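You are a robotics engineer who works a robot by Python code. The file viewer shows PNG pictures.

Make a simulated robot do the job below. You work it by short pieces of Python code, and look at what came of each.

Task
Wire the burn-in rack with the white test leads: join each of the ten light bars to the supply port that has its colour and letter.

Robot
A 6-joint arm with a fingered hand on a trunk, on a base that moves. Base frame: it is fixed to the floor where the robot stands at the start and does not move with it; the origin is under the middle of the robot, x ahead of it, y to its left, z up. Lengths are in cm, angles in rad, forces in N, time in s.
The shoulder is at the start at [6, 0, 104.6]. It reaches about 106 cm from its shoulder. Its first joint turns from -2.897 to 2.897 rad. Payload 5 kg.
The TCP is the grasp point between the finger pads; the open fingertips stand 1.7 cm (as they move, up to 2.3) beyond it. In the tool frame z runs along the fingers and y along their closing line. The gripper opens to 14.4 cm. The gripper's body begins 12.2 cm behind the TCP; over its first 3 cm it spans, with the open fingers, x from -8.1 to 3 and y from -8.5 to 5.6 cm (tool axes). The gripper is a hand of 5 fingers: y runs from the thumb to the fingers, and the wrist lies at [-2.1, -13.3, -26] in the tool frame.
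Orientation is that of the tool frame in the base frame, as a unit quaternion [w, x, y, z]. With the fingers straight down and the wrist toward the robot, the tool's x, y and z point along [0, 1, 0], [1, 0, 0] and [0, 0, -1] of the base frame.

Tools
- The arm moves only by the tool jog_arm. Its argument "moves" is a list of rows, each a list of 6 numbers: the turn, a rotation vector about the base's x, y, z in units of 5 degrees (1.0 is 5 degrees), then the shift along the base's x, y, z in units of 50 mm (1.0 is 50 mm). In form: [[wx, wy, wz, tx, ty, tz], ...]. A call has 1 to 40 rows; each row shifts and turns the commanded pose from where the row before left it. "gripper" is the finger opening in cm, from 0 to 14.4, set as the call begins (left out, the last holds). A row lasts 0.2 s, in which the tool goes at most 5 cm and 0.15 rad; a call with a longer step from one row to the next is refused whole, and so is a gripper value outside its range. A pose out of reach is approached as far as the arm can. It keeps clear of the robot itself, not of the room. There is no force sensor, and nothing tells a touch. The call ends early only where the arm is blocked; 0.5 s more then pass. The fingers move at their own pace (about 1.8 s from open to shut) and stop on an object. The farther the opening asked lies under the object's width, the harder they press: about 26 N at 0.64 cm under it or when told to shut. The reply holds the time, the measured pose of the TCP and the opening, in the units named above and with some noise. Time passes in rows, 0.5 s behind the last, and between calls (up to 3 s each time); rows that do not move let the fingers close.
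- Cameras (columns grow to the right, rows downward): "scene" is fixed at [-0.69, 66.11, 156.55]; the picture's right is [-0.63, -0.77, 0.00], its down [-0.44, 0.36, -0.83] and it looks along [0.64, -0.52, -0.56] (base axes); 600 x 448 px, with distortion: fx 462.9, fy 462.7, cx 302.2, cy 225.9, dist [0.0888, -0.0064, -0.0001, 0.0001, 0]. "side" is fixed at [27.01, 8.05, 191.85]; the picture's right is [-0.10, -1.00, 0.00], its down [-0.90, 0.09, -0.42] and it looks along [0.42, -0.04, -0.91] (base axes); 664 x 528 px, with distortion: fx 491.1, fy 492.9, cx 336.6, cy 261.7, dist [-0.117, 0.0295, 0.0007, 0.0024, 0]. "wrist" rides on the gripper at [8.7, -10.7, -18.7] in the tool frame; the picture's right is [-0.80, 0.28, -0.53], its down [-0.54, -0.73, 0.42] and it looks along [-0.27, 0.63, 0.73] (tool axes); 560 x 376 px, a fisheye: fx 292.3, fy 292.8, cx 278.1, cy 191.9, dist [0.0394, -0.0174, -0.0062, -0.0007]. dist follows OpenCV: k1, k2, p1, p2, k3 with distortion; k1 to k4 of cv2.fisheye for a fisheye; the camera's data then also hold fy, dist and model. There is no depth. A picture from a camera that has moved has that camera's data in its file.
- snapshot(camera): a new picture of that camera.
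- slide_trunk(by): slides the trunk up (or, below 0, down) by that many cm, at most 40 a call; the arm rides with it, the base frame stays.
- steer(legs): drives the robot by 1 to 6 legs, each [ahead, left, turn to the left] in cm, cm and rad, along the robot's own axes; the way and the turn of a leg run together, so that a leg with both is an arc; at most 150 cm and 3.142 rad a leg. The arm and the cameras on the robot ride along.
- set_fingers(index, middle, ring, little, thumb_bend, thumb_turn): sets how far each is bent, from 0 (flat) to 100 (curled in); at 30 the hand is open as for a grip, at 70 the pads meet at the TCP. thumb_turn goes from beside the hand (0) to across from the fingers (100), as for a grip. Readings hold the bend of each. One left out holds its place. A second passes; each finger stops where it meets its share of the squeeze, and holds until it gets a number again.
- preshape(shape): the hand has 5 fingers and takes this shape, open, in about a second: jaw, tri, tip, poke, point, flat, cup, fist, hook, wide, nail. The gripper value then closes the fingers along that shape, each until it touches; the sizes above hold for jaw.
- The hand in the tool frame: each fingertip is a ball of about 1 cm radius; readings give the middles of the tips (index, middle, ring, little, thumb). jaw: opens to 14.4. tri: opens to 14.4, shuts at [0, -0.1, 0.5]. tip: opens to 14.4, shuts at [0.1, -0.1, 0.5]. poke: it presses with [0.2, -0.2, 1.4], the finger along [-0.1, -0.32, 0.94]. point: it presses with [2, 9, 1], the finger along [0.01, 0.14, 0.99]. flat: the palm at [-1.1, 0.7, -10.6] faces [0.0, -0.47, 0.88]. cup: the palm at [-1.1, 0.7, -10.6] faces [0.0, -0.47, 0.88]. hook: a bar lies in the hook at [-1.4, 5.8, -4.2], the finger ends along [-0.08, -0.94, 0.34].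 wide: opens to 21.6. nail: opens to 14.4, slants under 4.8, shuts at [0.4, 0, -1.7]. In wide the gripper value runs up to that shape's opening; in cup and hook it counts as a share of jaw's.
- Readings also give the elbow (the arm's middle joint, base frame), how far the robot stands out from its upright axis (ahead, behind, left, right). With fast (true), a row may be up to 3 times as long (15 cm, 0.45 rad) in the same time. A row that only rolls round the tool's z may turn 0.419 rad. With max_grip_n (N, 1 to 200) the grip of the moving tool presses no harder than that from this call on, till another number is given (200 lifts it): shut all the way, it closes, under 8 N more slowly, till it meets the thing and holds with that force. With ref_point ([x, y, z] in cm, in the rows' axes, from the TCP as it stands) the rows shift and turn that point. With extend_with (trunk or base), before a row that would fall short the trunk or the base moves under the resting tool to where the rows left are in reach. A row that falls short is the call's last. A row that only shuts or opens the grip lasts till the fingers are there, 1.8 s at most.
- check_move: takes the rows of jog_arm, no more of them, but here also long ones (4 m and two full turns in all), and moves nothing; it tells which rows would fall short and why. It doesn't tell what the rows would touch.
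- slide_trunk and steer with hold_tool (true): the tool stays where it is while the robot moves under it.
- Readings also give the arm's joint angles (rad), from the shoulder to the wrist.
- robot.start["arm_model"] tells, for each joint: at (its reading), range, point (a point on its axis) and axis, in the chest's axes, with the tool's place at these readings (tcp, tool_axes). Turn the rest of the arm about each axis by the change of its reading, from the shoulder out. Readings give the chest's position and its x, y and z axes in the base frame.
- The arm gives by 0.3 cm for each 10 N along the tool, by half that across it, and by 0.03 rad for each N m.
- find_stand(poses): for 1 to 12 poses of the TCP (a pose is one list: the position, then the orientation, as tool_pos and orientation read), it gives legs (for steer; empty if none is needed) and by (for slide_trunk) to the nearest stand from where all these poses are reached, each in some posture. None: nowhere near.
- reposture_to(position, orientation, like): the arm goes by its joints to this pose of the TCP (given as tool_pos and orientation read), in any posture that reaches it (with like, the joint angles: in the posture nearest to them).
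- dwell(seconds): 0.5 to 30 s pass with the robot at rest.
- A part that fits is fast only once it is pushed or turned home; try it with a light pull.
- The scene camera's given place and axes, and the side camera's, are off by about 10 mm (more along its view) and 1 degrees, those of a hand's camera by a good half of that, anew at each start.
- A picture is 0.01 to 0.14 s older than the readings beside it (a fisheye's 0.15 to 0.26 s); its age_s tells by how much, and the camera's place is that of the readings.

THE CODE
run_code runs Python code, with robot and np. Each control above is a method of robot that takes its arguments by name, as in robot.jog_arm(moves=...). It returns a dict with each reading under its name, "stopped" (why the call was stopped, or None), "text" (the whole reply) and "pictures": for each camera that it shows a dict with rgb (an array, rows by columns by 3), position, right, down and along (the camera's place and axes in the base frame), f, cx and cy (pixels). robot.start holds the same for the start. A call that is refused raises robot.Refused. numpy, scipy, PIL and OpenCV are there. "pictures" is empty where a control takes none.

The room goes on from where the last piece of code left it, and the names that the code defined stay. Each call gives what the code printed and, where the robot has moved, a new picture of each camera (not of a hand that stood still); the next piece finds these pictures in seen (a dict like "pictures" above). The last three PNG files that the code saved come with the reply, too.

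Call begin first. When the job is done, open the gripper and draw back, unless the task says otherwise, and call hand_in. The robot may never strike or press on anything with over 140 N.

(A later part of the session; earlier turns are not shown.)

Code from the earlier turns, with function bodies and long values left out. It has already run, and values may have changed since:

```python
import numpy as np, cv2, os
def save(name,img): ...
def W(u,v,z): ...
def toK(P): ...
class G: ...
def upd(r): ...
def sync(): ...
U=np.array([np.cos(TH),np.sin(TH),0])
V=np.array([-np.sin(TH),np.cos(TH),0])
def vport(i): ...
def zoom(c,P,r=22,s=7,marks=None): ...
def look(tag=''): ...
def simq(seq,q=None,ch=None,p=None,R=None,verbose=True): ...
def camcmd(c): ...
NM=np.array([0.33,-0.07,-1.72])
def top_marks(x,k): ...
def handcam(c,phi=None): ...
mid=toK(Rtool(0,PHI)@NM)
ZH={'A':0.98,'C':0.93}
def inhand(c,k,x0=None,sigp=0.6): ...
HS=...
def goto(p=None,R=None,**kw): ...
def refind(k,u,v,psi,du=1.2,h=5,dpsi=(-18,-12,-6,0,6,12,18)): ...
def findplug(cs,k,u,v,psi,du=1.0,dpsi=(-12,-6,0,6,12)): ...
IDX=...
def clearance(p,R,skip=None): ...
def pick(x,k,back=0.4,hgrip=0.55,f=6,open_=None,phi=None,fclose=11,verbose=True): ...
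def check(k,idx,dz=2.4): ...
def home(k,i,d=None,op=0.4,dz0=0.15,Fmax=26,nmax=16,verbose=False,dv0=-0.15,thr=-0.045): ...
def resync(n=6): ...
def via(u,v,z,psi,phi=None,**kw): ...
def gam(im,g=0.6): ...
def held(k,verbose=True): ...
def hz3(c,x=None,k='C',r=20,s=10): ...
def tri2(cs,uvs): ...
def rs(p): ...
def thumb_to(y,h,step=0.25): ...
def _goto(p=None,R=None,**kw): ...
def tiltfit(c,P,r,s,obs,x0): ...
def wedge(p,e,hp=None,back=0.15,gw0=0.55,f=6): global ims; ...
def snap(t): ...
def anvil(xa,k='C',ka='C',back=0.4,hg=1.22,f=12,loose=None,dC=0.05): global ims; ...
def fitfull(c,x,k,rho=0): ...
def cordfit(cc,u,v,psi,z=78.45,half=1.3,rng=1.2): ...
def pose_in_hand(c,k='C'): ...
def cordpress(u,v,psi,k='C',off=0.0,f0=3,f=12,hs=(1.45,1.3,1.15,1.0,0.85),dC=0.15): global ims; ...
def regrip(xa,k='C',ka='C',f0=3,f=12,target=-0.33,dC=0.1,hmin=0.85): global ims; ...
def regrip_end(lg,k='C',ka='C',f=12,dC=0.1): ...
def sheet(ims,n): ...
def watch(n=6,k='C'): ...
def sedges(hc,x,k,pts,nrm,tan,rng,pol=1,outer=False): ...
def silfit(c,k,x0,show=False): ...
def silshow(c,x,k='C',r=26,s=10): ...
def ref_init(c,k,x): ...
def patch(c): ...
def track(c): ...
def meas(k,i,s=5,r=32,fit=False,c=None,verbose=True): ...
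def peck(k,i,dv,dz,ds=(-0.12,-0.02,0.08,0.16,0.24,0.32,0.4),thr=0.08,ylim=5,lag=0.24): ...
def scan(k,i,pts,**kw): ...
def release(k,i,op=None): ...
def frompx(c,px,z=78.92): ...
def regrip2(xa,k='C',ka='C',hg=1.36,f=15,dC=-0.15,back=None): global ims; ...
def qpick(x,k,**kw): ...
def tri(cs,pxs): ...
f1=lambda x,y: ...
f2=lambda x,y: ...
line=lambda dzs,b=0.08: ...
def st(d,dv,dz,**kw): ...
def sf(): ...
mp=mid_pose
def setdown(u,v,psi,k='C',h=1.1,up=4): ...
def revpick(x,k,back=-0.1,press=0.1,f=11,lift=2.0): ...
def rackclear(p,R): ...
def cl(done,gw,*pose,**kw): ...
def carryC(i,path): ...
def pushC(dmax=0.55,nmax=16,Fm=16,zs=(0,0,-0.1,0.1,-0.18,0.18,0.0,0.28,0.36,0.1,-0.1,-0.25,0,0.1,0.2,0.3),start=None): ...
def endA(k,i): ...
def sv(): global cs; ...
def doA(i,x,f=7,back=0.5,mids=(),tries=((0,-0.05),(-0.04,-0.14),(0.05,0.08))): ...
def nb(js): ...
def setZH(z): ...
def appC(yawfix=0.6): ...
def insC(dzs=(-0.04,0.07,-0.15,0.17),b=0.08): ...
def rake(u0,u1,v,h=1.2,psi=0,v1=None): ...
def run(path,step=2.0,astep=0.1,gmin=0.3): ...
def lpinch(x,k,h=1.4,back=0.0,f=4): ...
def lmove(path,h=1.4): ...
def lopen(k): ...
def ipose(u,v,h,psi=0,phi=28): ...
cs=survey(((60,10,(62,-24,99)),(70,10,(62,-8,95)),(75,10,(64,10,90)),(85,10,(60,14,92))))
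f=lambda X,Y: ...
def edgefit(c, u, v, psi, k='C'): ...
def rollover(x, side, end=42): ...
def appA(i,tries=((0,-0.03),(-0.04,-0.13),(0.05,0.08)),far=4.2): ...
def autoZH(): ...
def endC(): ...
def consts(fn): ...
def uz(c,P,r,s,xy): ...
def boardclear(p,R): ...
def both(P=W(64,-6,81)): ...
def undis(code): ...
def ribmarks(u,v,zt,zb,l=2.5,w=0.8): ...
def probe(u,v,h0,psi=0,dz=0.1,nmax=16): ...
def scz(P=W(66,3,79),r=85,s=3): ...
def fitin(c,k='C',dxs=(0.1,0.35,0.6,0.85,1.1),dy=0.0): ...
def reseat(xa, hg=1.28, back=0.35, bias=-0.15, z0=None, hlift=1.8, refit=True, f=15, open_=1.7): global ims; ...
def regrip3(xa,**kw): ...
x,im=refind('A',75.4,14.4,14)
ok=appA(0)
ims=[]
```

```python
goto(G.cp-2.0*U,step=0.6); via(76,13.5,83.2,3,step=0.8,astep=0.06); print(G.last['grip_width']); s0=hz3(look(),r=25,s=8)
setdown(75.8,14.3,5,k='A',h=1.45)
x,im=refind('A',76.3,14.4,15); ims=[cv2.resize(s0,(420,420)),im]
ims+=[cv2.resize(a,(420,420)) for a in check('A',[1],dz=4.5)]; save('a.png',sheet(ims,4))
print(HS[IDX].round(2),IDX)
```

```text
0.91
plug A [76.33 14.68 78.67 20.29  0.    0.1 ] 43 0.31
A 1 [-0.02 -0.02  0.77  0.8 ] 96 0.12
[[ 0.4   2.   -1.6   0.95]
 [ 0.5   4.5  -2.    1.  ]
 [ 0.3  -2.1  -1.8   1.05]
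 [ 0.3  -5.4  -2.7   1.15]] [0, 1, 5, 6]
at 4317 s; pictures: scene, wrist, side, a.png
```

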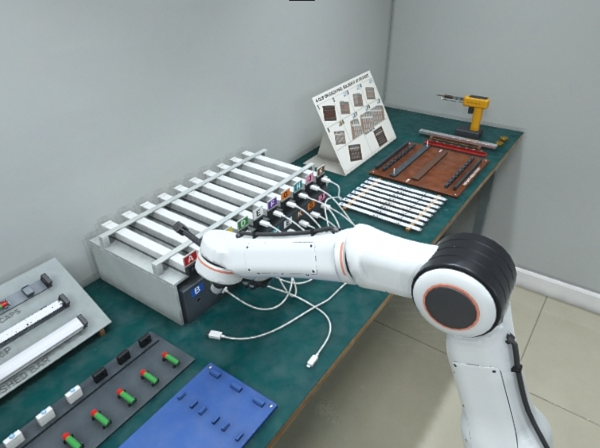

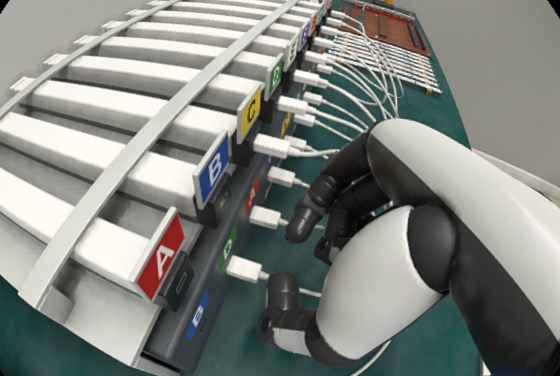

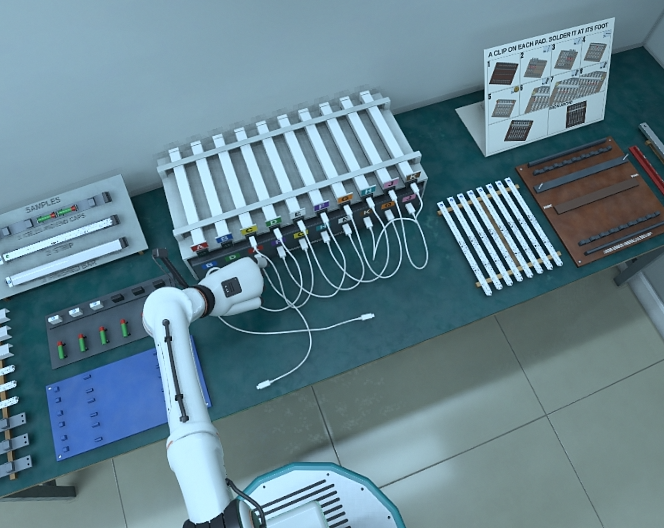

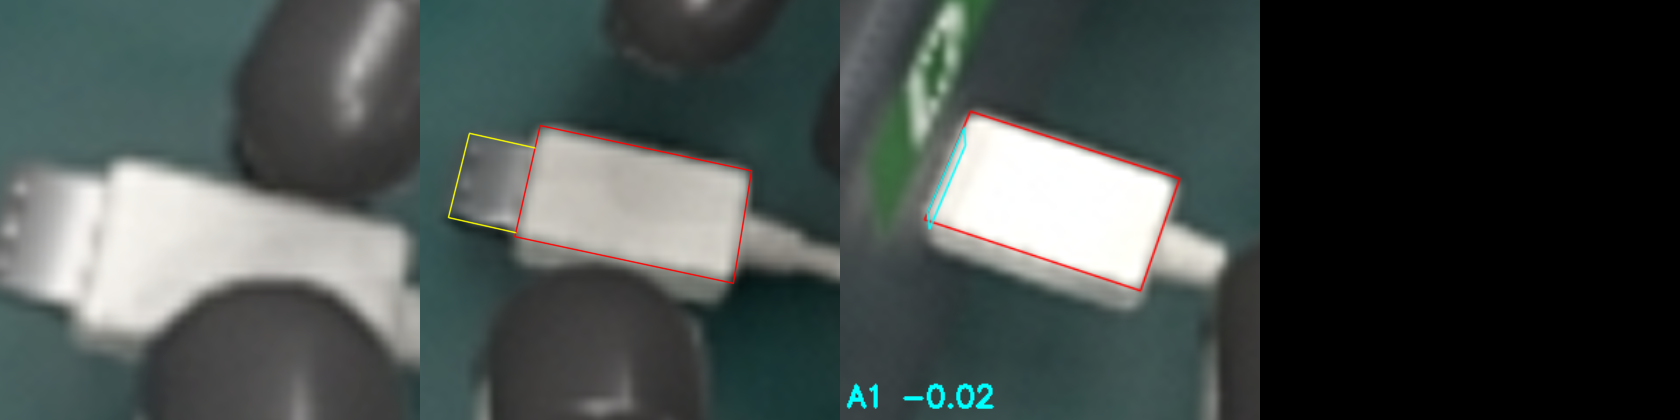

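```python
via(77,13,87,3,step=1.5); x,im=refind('A',76.33,14.68,20)
ZH['A']=mid[2]-0.55; G.ref=None
ims=pick(x,'A',back=0.45,f=8,verbose=False); c=held('A')
via(76.6,13.5,84,8,step=0.8,astep=0.05); via(76.8,vport(0)+0.1,83.7,0,step=0.8,astep=0.05); ok=appA(0); print(ok)
```

```text
plug A [76.5  14.61 78.67 20.13 -0.02  0.24] 48 0.18
refit [-0.03  0.06 -0.    0.01  0.03  0.34] 39 0.18
  held gw 1.10 rel [0.44 0.05] yaw 2.3 33
  held gw 1.10 rel [0.44 0.06] yaw 1.7 33
inhand [ 0.44  0.06 -0.55  1.7   0.04  0.08] 32 0.43 gw 1.1
vo 143 off [-0.21  0.05  0.11] [-0.03  0.18  0.29]
 cmd [-0.5 -0.   0. ] give [-0.03  0.04 -0.03] 143 | gw 1.1 [0.44 0.05 1.75] 0.24 | tip [-0.73  0.1   0.07]
try 0 -0.03
 cmd [-0.4  -0.   -0.03] give [ 0.01  0.04 -0.04] 131 | gw 1.1 [0.44 0.05 1.7 ] 0.12 | tip [-0.38  0.02 -0.05]
 cmd [-0.3  -0.   -0.03] give [-0.04  0.08 -0.06] 137 | gw 1.1 [0.44 0.05 1.69] 0.14 | tip [-0.34  0.05 -0.06]
 cmd [-0.25  0.   -0.03] give [-0.04  0.02 -0.08] 137 | gw 1.1 [0.44 0.05 1.66] 0.16 | tip [-0.26 -0.05 -0.06]
 cmd [-0.22 -0.   -0.03] give [ 0.03  0.03 -0.02] 138 | gw 1.1 [0.44 0.05 1.69] 0.19 | tip [-0.15 -0.01  0.02]
 cmd [-0.05  0.   -0.03] give [ 0.05 -0.02  0.01] 136 | gw 1.1 [0.44 0.05 1.67] 0.22 | tip [-0.02 -0.04  0.02]
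 cmd [ 0.07  0.   -0.03] give [ 0.01 -0.02 -0.01] 124 | gw 1.1 [0.44 0.05 1.65] 0.25 | tip [ 0.07 -0.05 -0.  ]
 cmd [ 0.16 -0.   -0.03] give [ 0.04 -0.04  0.09] 131 | gw 1.14 [0.38 0.06 4.  ] 0.37 | tip [0.12 0.03 0.1 ]
 cmd [ 0.25 -0.   -0.07] give [ 0.05 -0.08  0.03] 110 | gw 1.12 [0.37 0.03 5.05] 0.4 | tip [0.2  0.   0.01]
 cmd [ 0.33  0.   -0.07] give [-0.02 -0.05  0.07] 123 | gw 0.98 [0.37 0.04 4.59] 0.38 | tip [0.21 0.02 0.05]
 cmd [ 0.41 -0.   -0.07] give [-0.1  -0.05  0.07] 122 | gw 0.99 [0.37 0.04 4.19] 0.38 | tip [0.22 0.01 0.04]
(0.49 -0.00 -0.04) depth 0.26 tip(0.06 0.07) yaw h5.8 w4.1 pos(0.34 0.04) F [ 5.  5. -2.] 1.01
(0.57 -0.00 -0.04) depth 0.33 tip(0.01 0.01) yaw h3.7 w0.1 pos(0.35 0.05) F [ 7. -0.  0.] 1.06
(0.65 -0.00 -0.04) depth 0.43 tip(-0.01 0.01) yaw h3.5 w0.1 pos(0.43 0.04) F [11. -1.  1.] 1.06
(0.69 -0.00 -0.04) depth 0.43 tip(0.07 0.06) yaw h6.0 w4.0 pos(0.29 0.03) F [ 4.  1. -2.] 1.06
(0.77 -0.00 -0.04) depth 0.44 tip(0.07 0.07) yaw h6.0 w4.0 pos(0.29 0.02) F [ 7.  3. -2.] 1.06
(0.85 -0.00 -0.04) depth 0.44 tip(0.07 0.07) yaw h5.3 w2.3 pos(0.29 0.03) F [12.  1. -0.] 1.06
(0.89 -0.00 -0.04) depth 0.45 tip(0.06 0.08) yaw h5.4 w1.6 pos(0.29 0.03) F [14. -1. -1.] 1.06
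(0.93 0.01 0.06) depth 0.50 tip(0.05 0.11) yaw h5.8 w2.0 pos(0.27 0.03) F [13.  1.  2.] 1.07
pp [ 0.93  0.01  0.06 -3.05]
True
at 4351 s; pictures: scene, wrist, side, a.png
```

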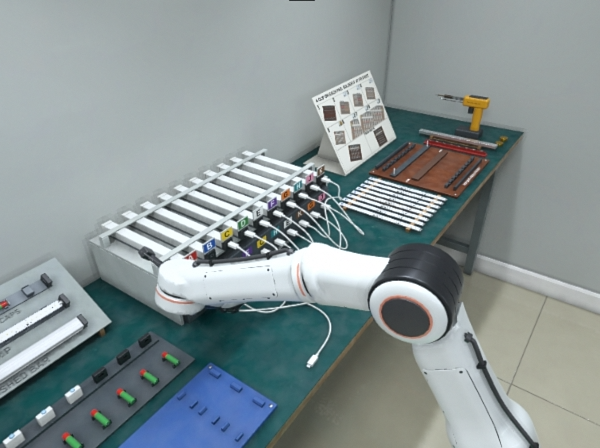

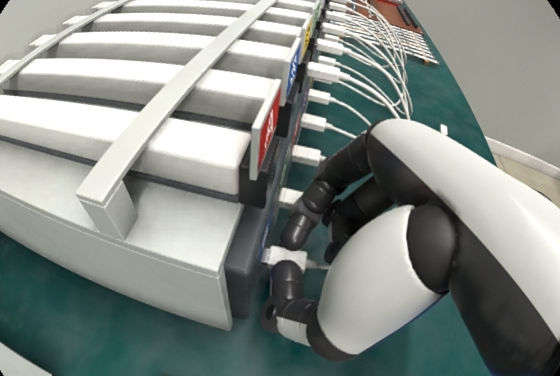

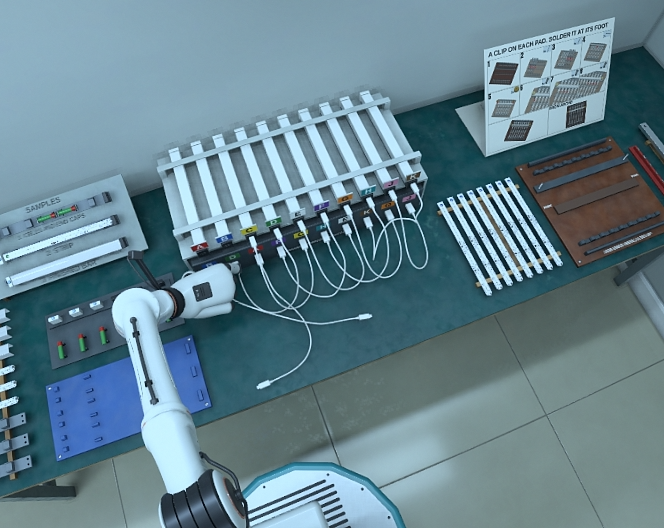

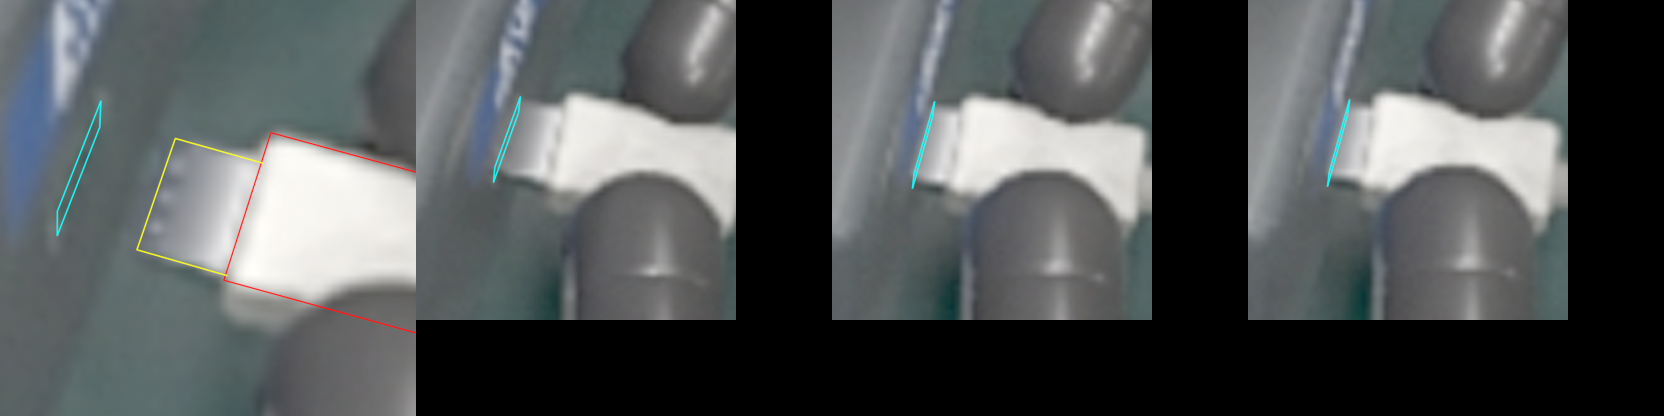

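```python
ims=[st(0.68,0,0.02,yaw=-2)]; ims.append(release('A',0)); ims+=home('A',0)
save('a.png',sheet([cv2.resize(a,(320,320)) for a in ims],5))
```

```text
(0.68 0.00 0.02) depth 0.53 tip(0.06 0.11) yaw h4.1 w0.9 pos(0.26 0.04) F [-4. -4. -4.] 1.06
released A 0 [-0.42 -0.02 -0.01  3.36  0.96  0.83] 48 0.19 loc 21
 gw 0.4 mid [-4.47 -0.13  0.05] off [-0.08 -0.1   0.11] F [0. 0. 0.] plug [-0.41 -0.11  3.44  0.42] 47
home [(1, -0.42, 3), (13, -0.42, 4), (17, -0.42, 3), (21, -0.34, -1), (32, -0.33, -2), (28, -0.31, -2), (29, -0.3, -3), (31, -0.3, -2), (30, -0.29, -2), (29, -0.27, -2), (29, -0.28, -3), (28, -0.26, -3), (29, -0.27, -2), (27, -0.25, -1), (24, -0.1, 3), (23, -0.07, 3)]
 gw 0.95 mid [-5.06 -0.23  2.53] off [-0.12 -0.    0.03] F [0. 0. 0.] plug [-0.05 -0.08  2.73  1.03] 48
HOMED A 0 [-0.05 -0.08  2.73  1.03]
at 4373 s; pictures: scene, wrist, side, a.png
```

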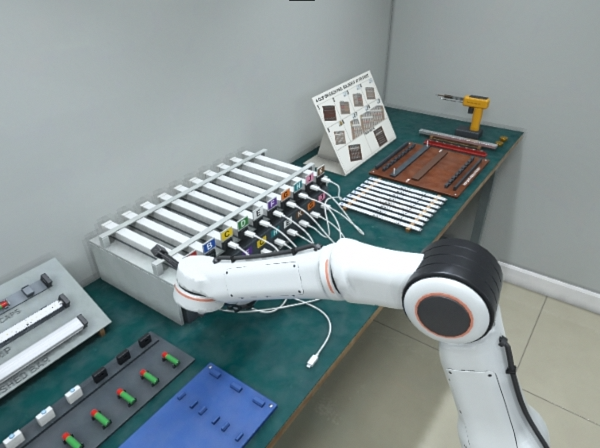

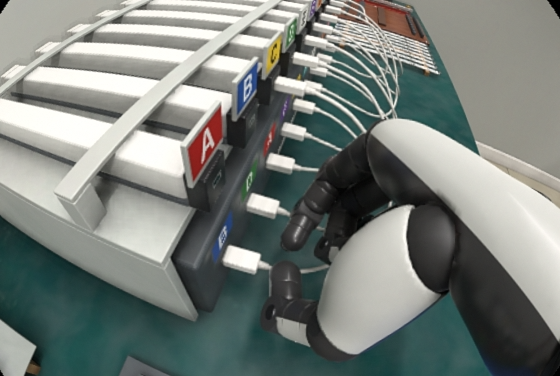

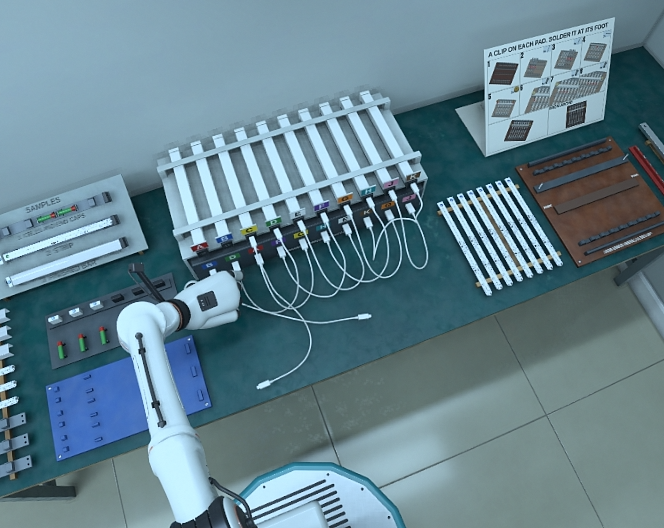

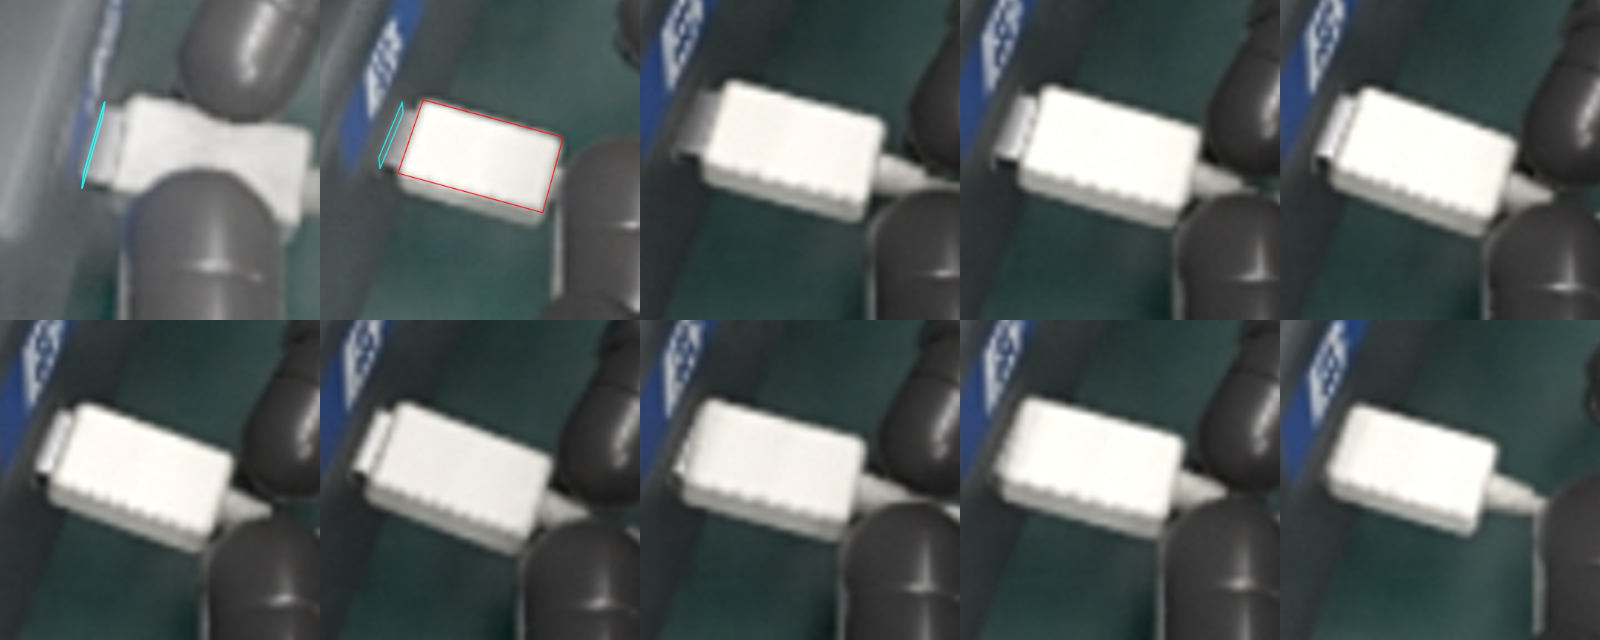

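```python
ims=home('A',0,dz0=0.38,dv0=-0.08,nmax=8); ims=ims[-2:]+nb((1,2))+check('A',[0])
save('a.png',sheet([cv2.resize(a,(320,320)) for a in ims],5))
```

```text
gw 0.41 mid [-3.96 -0.18  0.34] off [-0.16  0.07  0.1 ] F [0. 0. 0.] plug [-0.06 -0.06  3.02  0.72] 48
home [(5, -0.06, 2), (16, -0.05, 1), (23, -0.04, 1), (22, -0.03, 0)]
 gw 1.08 mid [-4.83 -0.18  2.8 ] off [-0.06  0.    0.03] F [0. 0. 0.] plug [-0.01 -0.02  0.42  0.81] 48
HOMED A 0 [-0.01 -0.02  0.42  0.81]
1 [-0.02 -0.04 -0.    0.58  0.26  0.93] 47 0.14
2 [-0.04 -0.06  0.    1.44 -0.48 -0.11] 48 0.15
A 0 [-0.02 -0.01  0.78  1.28] 95 0.21
at 4384 s; pictures: scene, wrist, side, a.png
```

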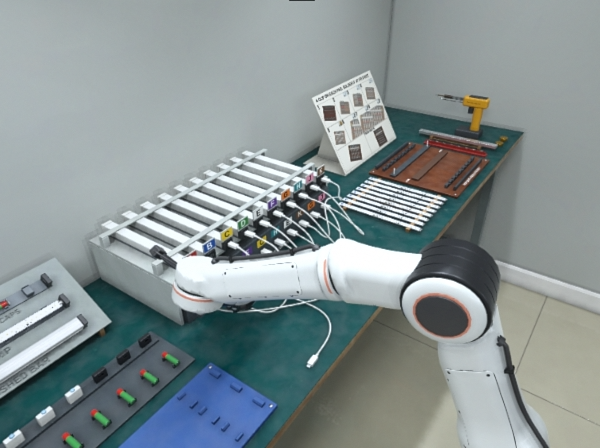

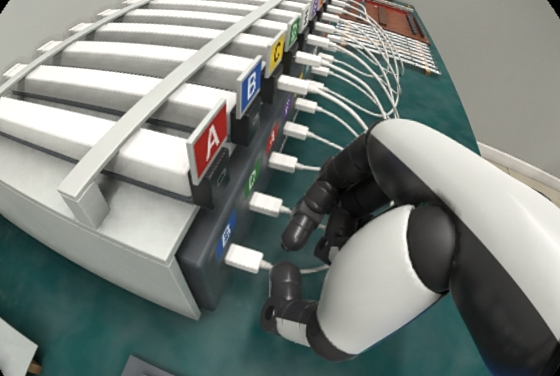

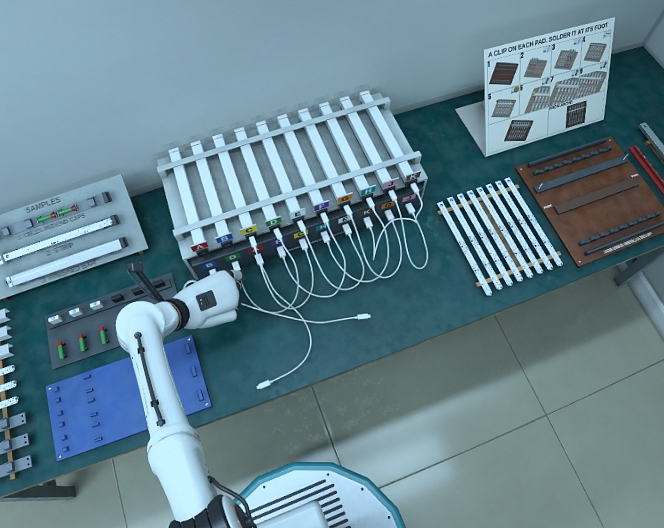

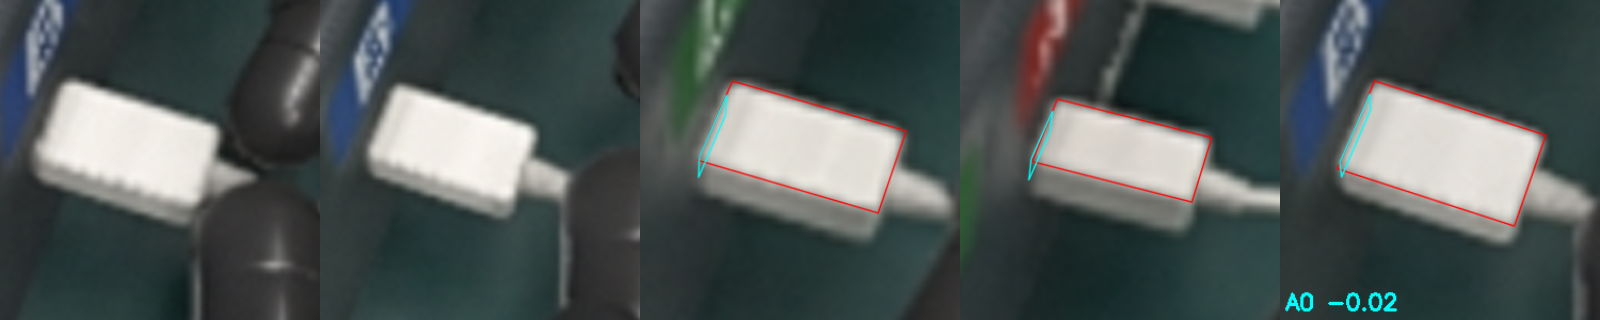

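```python
via(75,13,88,0,step=1.5); via(68,12,100,10,grip=2.6,force=20); resync()
save('a.png',sv())
```

```text
resync [-0.11  0.05 -0.15] [ 0.07 -0.17 -0.04] sd [0.005 0.004 0.005]
at 4396 s; pictures: scene, wrist, side, a.png
```

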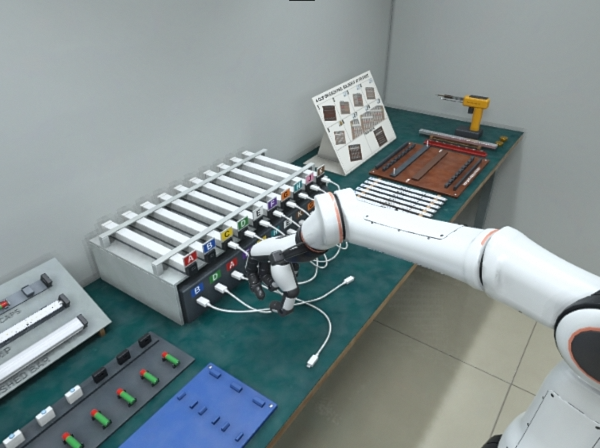

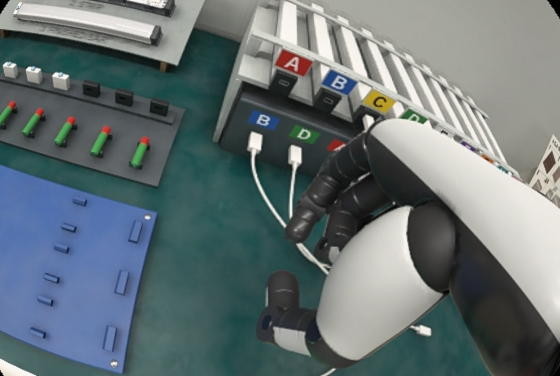

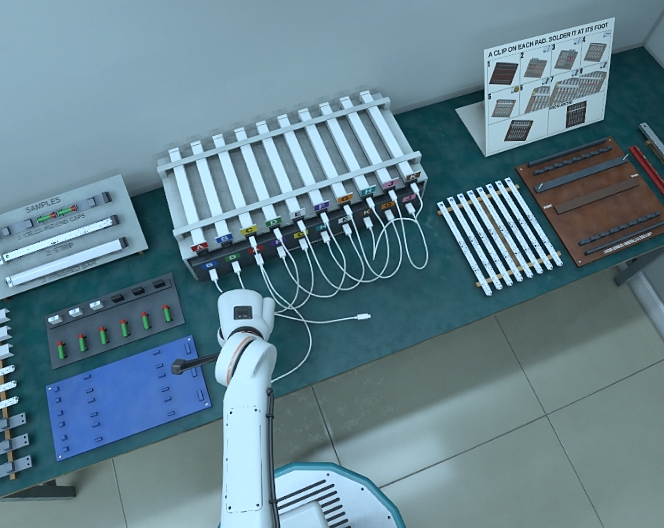

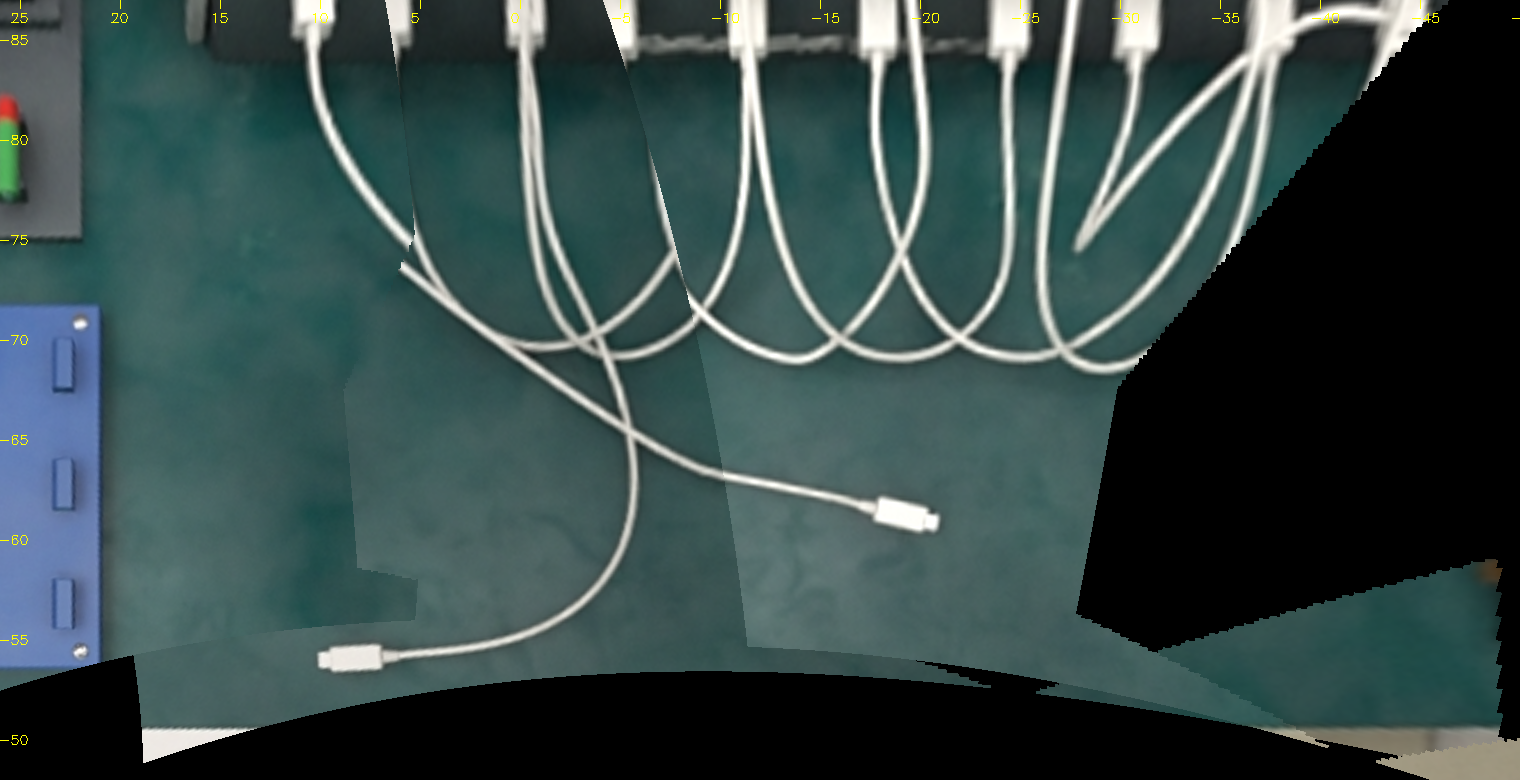

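```python
xa,im=refind('C',54.1,8.2,93); xA=xa.copy(); via(62,8,90,60); via(64,3,95,20); via(62,-8,95,-30)
r=upd(robot.slide_trunk(by=7,hold_tool=True)); print(r['stopped'],r['trunk travel left (down, up)']); sync(); resync()
pB=[(57.5,-15,84,-105),(55,-5,87,-98),(55.5,6,88,-92),(55,12,84.5,-88)]
ok=simq([mp(*p) for p in [(58,-18,86,-90),(63.1,-19.5,83.2,-105),(61.2,-19,79.1,-105)]+pB+[(53.9,12.8,81.2,-87),(54.1,8.2,79.4,-87)]]); print(ok)
if ok:
    via(58,-18,86,-90); via(59.5,-19.5,83.5,-103); robot.dwell(seconds=0.5); c=camcmd(look()); x=findplug([c],'C',61.2,-19,-105,du=1.2,dpsi=(-18,-12,-6,0,6,12,18)); ims=[zoom(c,W(*x[:3]),30,7,top_marks(x,'C'))]
    save('a.png',sheet(ims,3))
```

```text
plug C [53.94  8.08 78.62 92.95 -0.02  0.22] 48 0.33
None [-33.6, 25.4]
resync [ 0. -0.  0.] [-0. -0.  0.] sd [0.004 0.    0.   ]
[ 57.93  -18.516  84.326] [ 0.375  0.562  0.     1.453 -1.28   2.043  2.385] E 0.00 marg 0.62 q6min 1.44 wrist [ 71.23   -4.456 106.297]
[ 62.899 -19.98   81.526] [ 0.407  0.895  0.     0.969 -1.431  2.444  2.236] E 0.00 marg 0.42 q6min 2.15 wrist [ 79.385  -9.841 103.497]
[ 60.999 -19.48   77.426] [ 0.41   0.864  0.     1.126 -1.277  2.241  2.433] E 0.00 marg 0.53 q6min 2.24 wrist [77.485 -9.341 99.397]
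[ 57.299 -15.48   82.326] [ 0.374  0.66   0.     1.348 -1.253  2.24   2.472] E 0.00 marg 0.53 q6min 2.23 wrist [ 73.785  -5.341 104.297]
[54.859 -5.501 85.326] [ 0.199  0.442  0.     1.611 -1.194  2.205  2.557] E 0.00 marg 0.44 q6min 2.20 wrist [ 69.986   6.571 107.297]
[55.412  5.487 86.326] [-0.023  0.389  0.     1.662 -1.161  2.271  2.614] E 0.00 marg 0.39 q6min 2.22 wrist [ 69.195  19.074 108.297]
[54.948 11.482 82.826] [-0.152  0.413  0.     1.72  -1.052  2.169  2.753] E 0.00 marg 0.25 q6min 2.17 wrist [ 67.749  25.998 104.797]
[53.857 12.281 79.526] [-0.175  0.43   0.     1.786 -0.976  2.049  2.852] E 0.00 marg 0.15 q6min 2.05 wrist [ 66.403  27.018 101.497]
[54.057  7.681 77.726] [-0.089  0.445  0.     1.815 -0.983  1.957  2.85 ] E 0.00 marg 0.15 q6min 1.96 wrist [66.603 22.418 99.697]
True
plug C [  61.22  -18.61   78.62 -134.56   -0.      0.  ] 8 0.17
at 4413 s; pictures: scene, wrist, side, a.png
```

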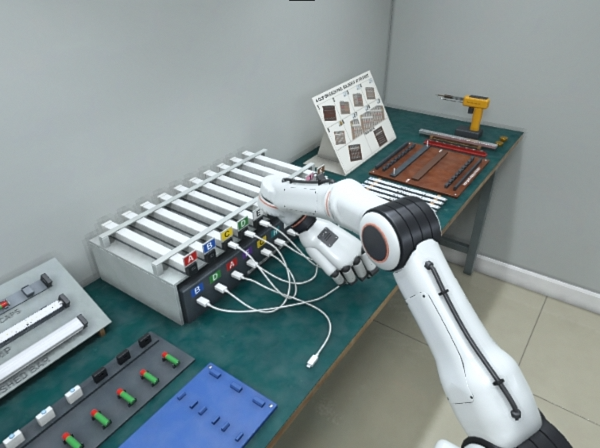

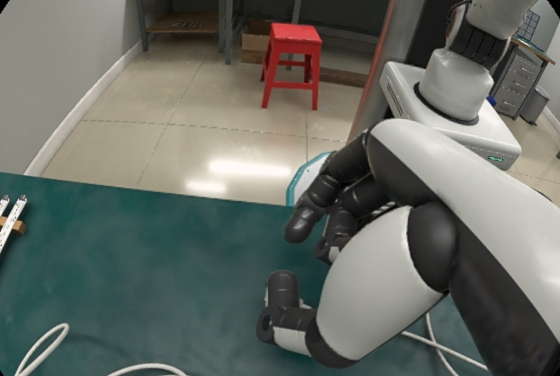

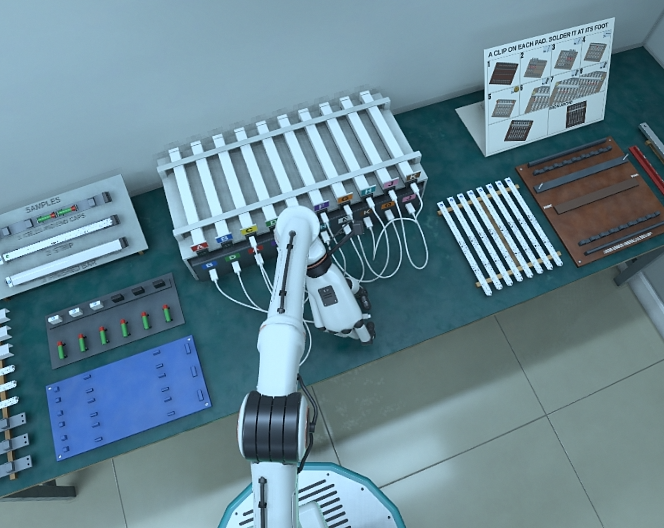

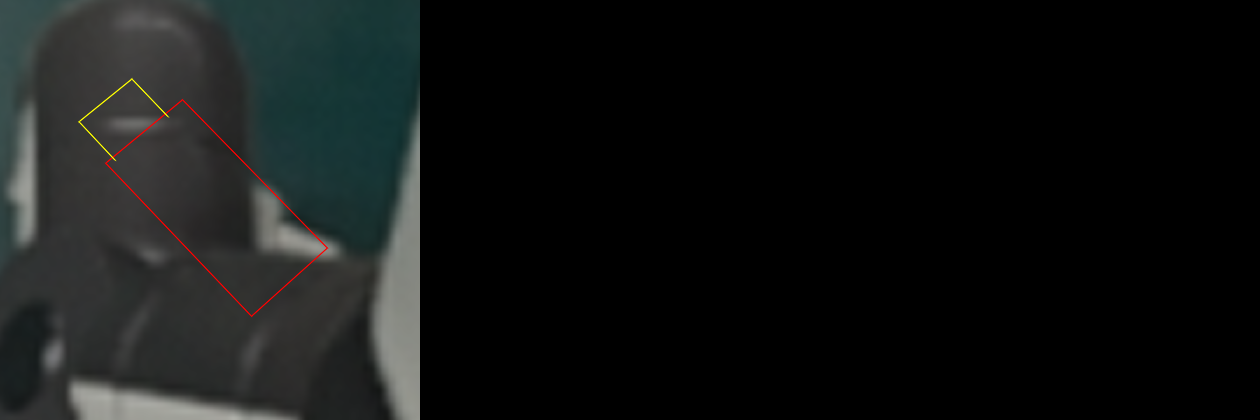

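```python
x=findplug(cs,'C',61.2,-19,-105); ims=[zoom(G.fc,W(*x[:3]),30,7,top_marks(x,'C'))]
if abs(x[3]+105)<10:
    c=qpick(x,'C',back=0.2,lift=2.2); ims.append(cv2.resize(hz3(c),(420,420)))
    for p in pB[:3]:
        if not run([p],step=1.0,astep=0.07): break
    ims.append(cv2.resize(scz(),(420,420))); c=held('C'); ims.append(cv2.resize(hz3(c),(420,420)))
save('a.png',sheet(ims,4))
```

```text
plug C [  61.24  -19.04   78.64 -103.09    0.31    0.14] 91 0.22
e [ 0.06 -0.04  0.09] refit [ 0.03 -0.14  0.   -0.9  -0.01  0.17] 36 0.18
  held gw 0.68 rel [0.24 0.1 ] yaw 2.5 22
0.66 0.56 0.56   held gw 0.56 rel [0.18 0.24] yaw 1.0 25
at 4428 s; pictures: scene, wrist, side, a.png
```

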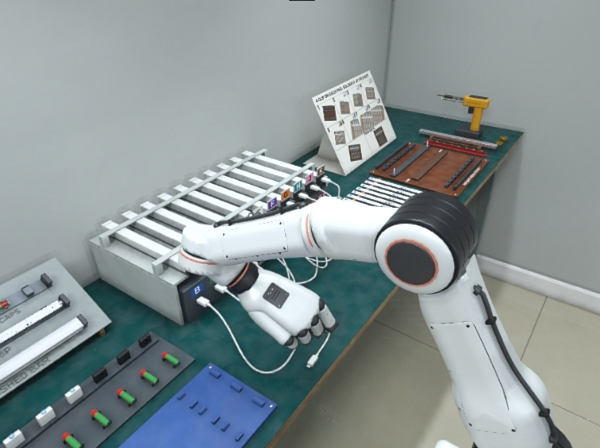

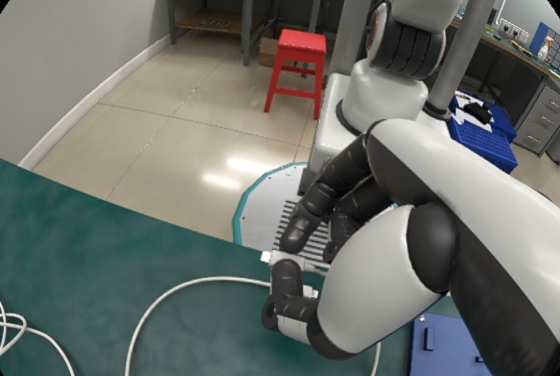

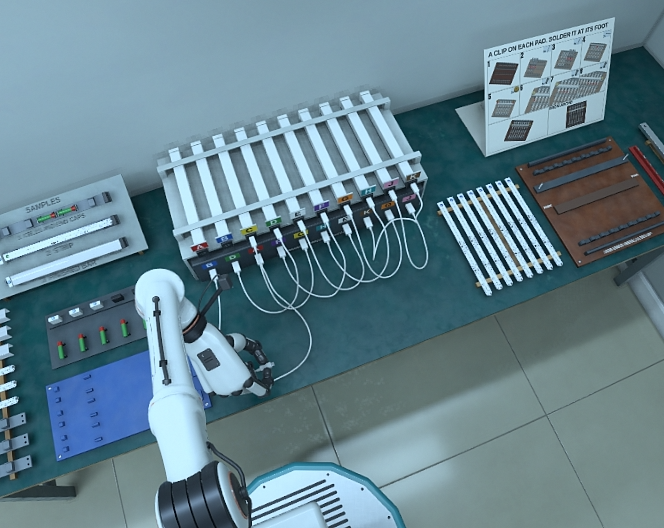

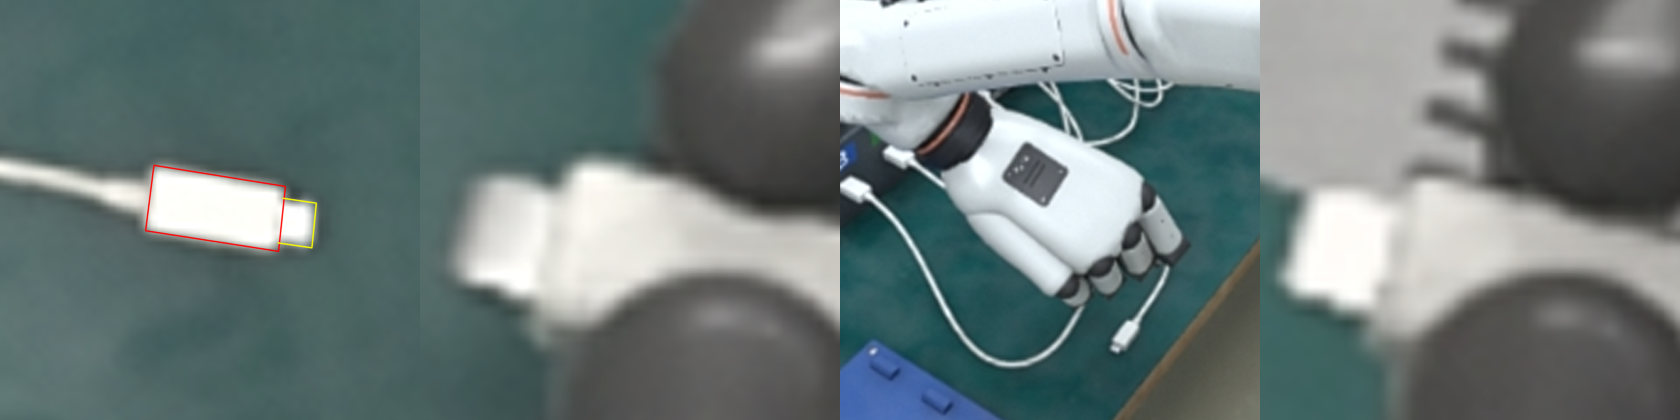

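```python
run(pB[3:],step=0.9,astep=0.07)
regrip3(np.array([xA[0],xA[1],xA[2],xA[3]-180,0,0]),bias=-0.3,open_=1.8)
```

```text
0.56   held gw 0.55 rel [0.26 0.17] yaw 1.9 19
anvil refit [ 0.2  -0.16 -0.    0.3   0.01  0.57] 48 0.31 e [ 0.16 -0.07  0.01]
 pressed gw 0.82 h 1.74 rel [ 0.23 -0.07 -0.54] yaw 1.9 28
 open gw 1.87 h 1.17 rel [ 0.39 -0.14  0.15] yaw -5.6 44
 shut gw 0.74 h 1.18 rel [0.39 0.04 0.15] yaw 1.0 33
 lift gw 0.74 h 3.13 rel [0.39 0.06 0.15] yaw 1.7 32
anvil after [-0.29  0.05 -0.01  0.79 -0.04  0.49] 47 0.25
 firm gw 0.70 h 3.13 rel [ 0.4  -0.13  0.15] yaw 3.8 28
sil [ 0.41 -0.02  0.15  1.    0.    0.  ] ((16, 4, 9), np.float64(0.17), np.float64(0.01)) roll [3.16 1.18 0.36 4.1 ] [0.32, 1.2, -1.53] [0.39, -1.43, -1.81]
at 4450 s; pictures: scene, wrist, side, a.png
```

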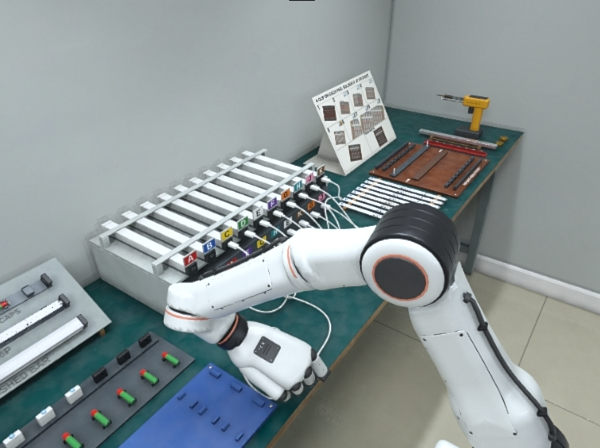

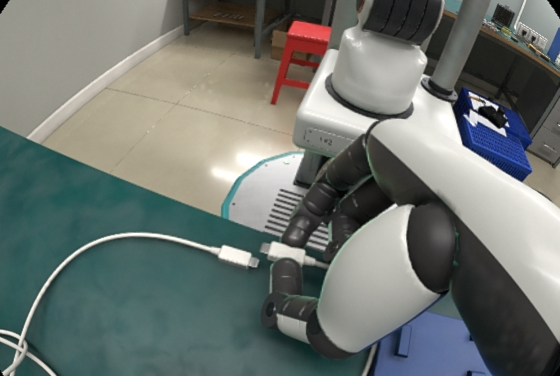

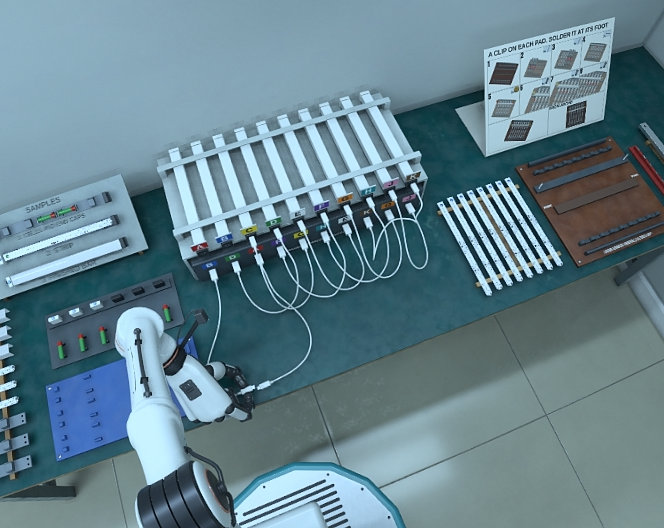

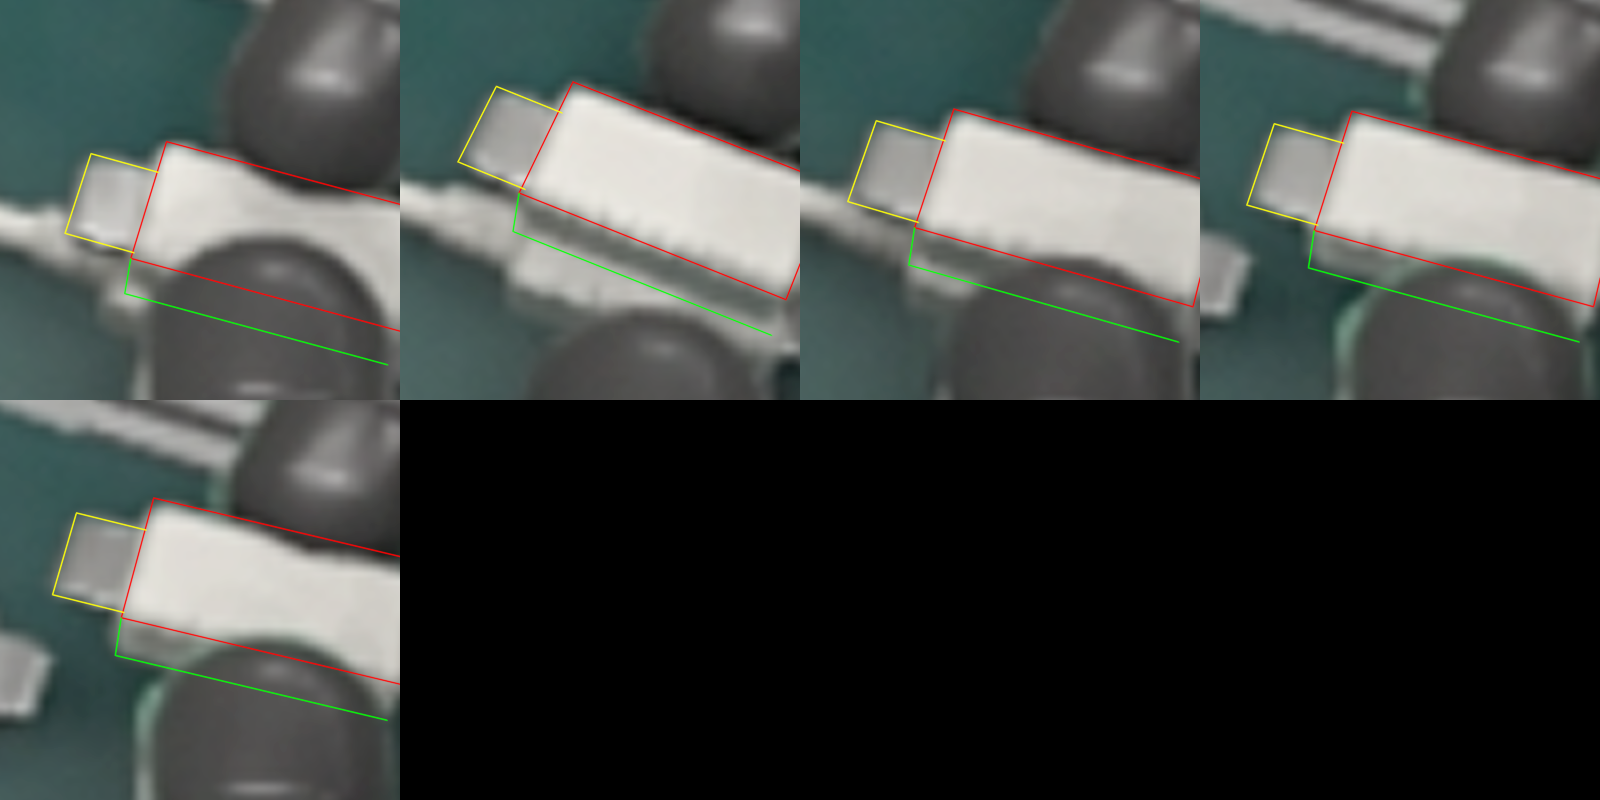

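```python
v1=vport(1); path=[(56.5,10,87,-85),(58.5,3,89,-65),(63,1,92,-35),(68,4.5,96,-10),(77.3,v1,95.5,-3),(77.5,v1,92.3,-3)]
ok=simq([mp(*p) for p in path],verbose=False); print(ok)
if ok:
    ims=carryC(1,path); save('a.png',sheet(ims,4)); autoZH(); appC(0.6)
```

```text
True
  held gw 0.72 rel [ 0.41 -0.14] yaw 4.0 27
  held gw 0.70 rel [ 0.41 -0.11] yaw 4.5 29
  held gw 0.70 rel [ 0.41 -0.11] yaw 3.3 28
  held gw 0.70 rel [ 0.59 -0.11] yaw 4.0 16
  held gw 0.67 rel [ 0.38 -0.04] yaw 5.5 28
  held gw 0.67 rel [ 0.38 -0.05] yaw 5.8 30
fingers rel -0.01 sil 0.09 yaw 3.0 ZH 0.15 -> 0.09
inhand [ 0.37 -0.06  0.08  6.85  0.01  0.28] 29 0.48 gw 0.66
vo 176 off [ 0.06  0.01 -0.11] [-0.07  0.21  0.28]
 cmd [-0.5 -0.   0. ] give [-0.07 -0.05  0.03] 176 | gw 0.66 [ 0.39 -0.09  5.16] 0.5 | tip [-0.48 -0.12 -0.08]
((16, 4, 9), np.float64(0.16), np.float64(-0.04)) [0.34 0.06 0.09 2.63 0.   0.  ] [0.47, 1.41, -1.55] [0.33, -1.48, -1.85]
 cmd [-0.44 -0.09 -0.1 ] give [-0.07 -0.05  0.03] 176 | gw 0.66 [0.44 0.06 2.64] 0.04 | tip [-0.42 -0.06 -0.08]
at 4470 s; pictures: scene, wrist, side, a.png, b.png
```

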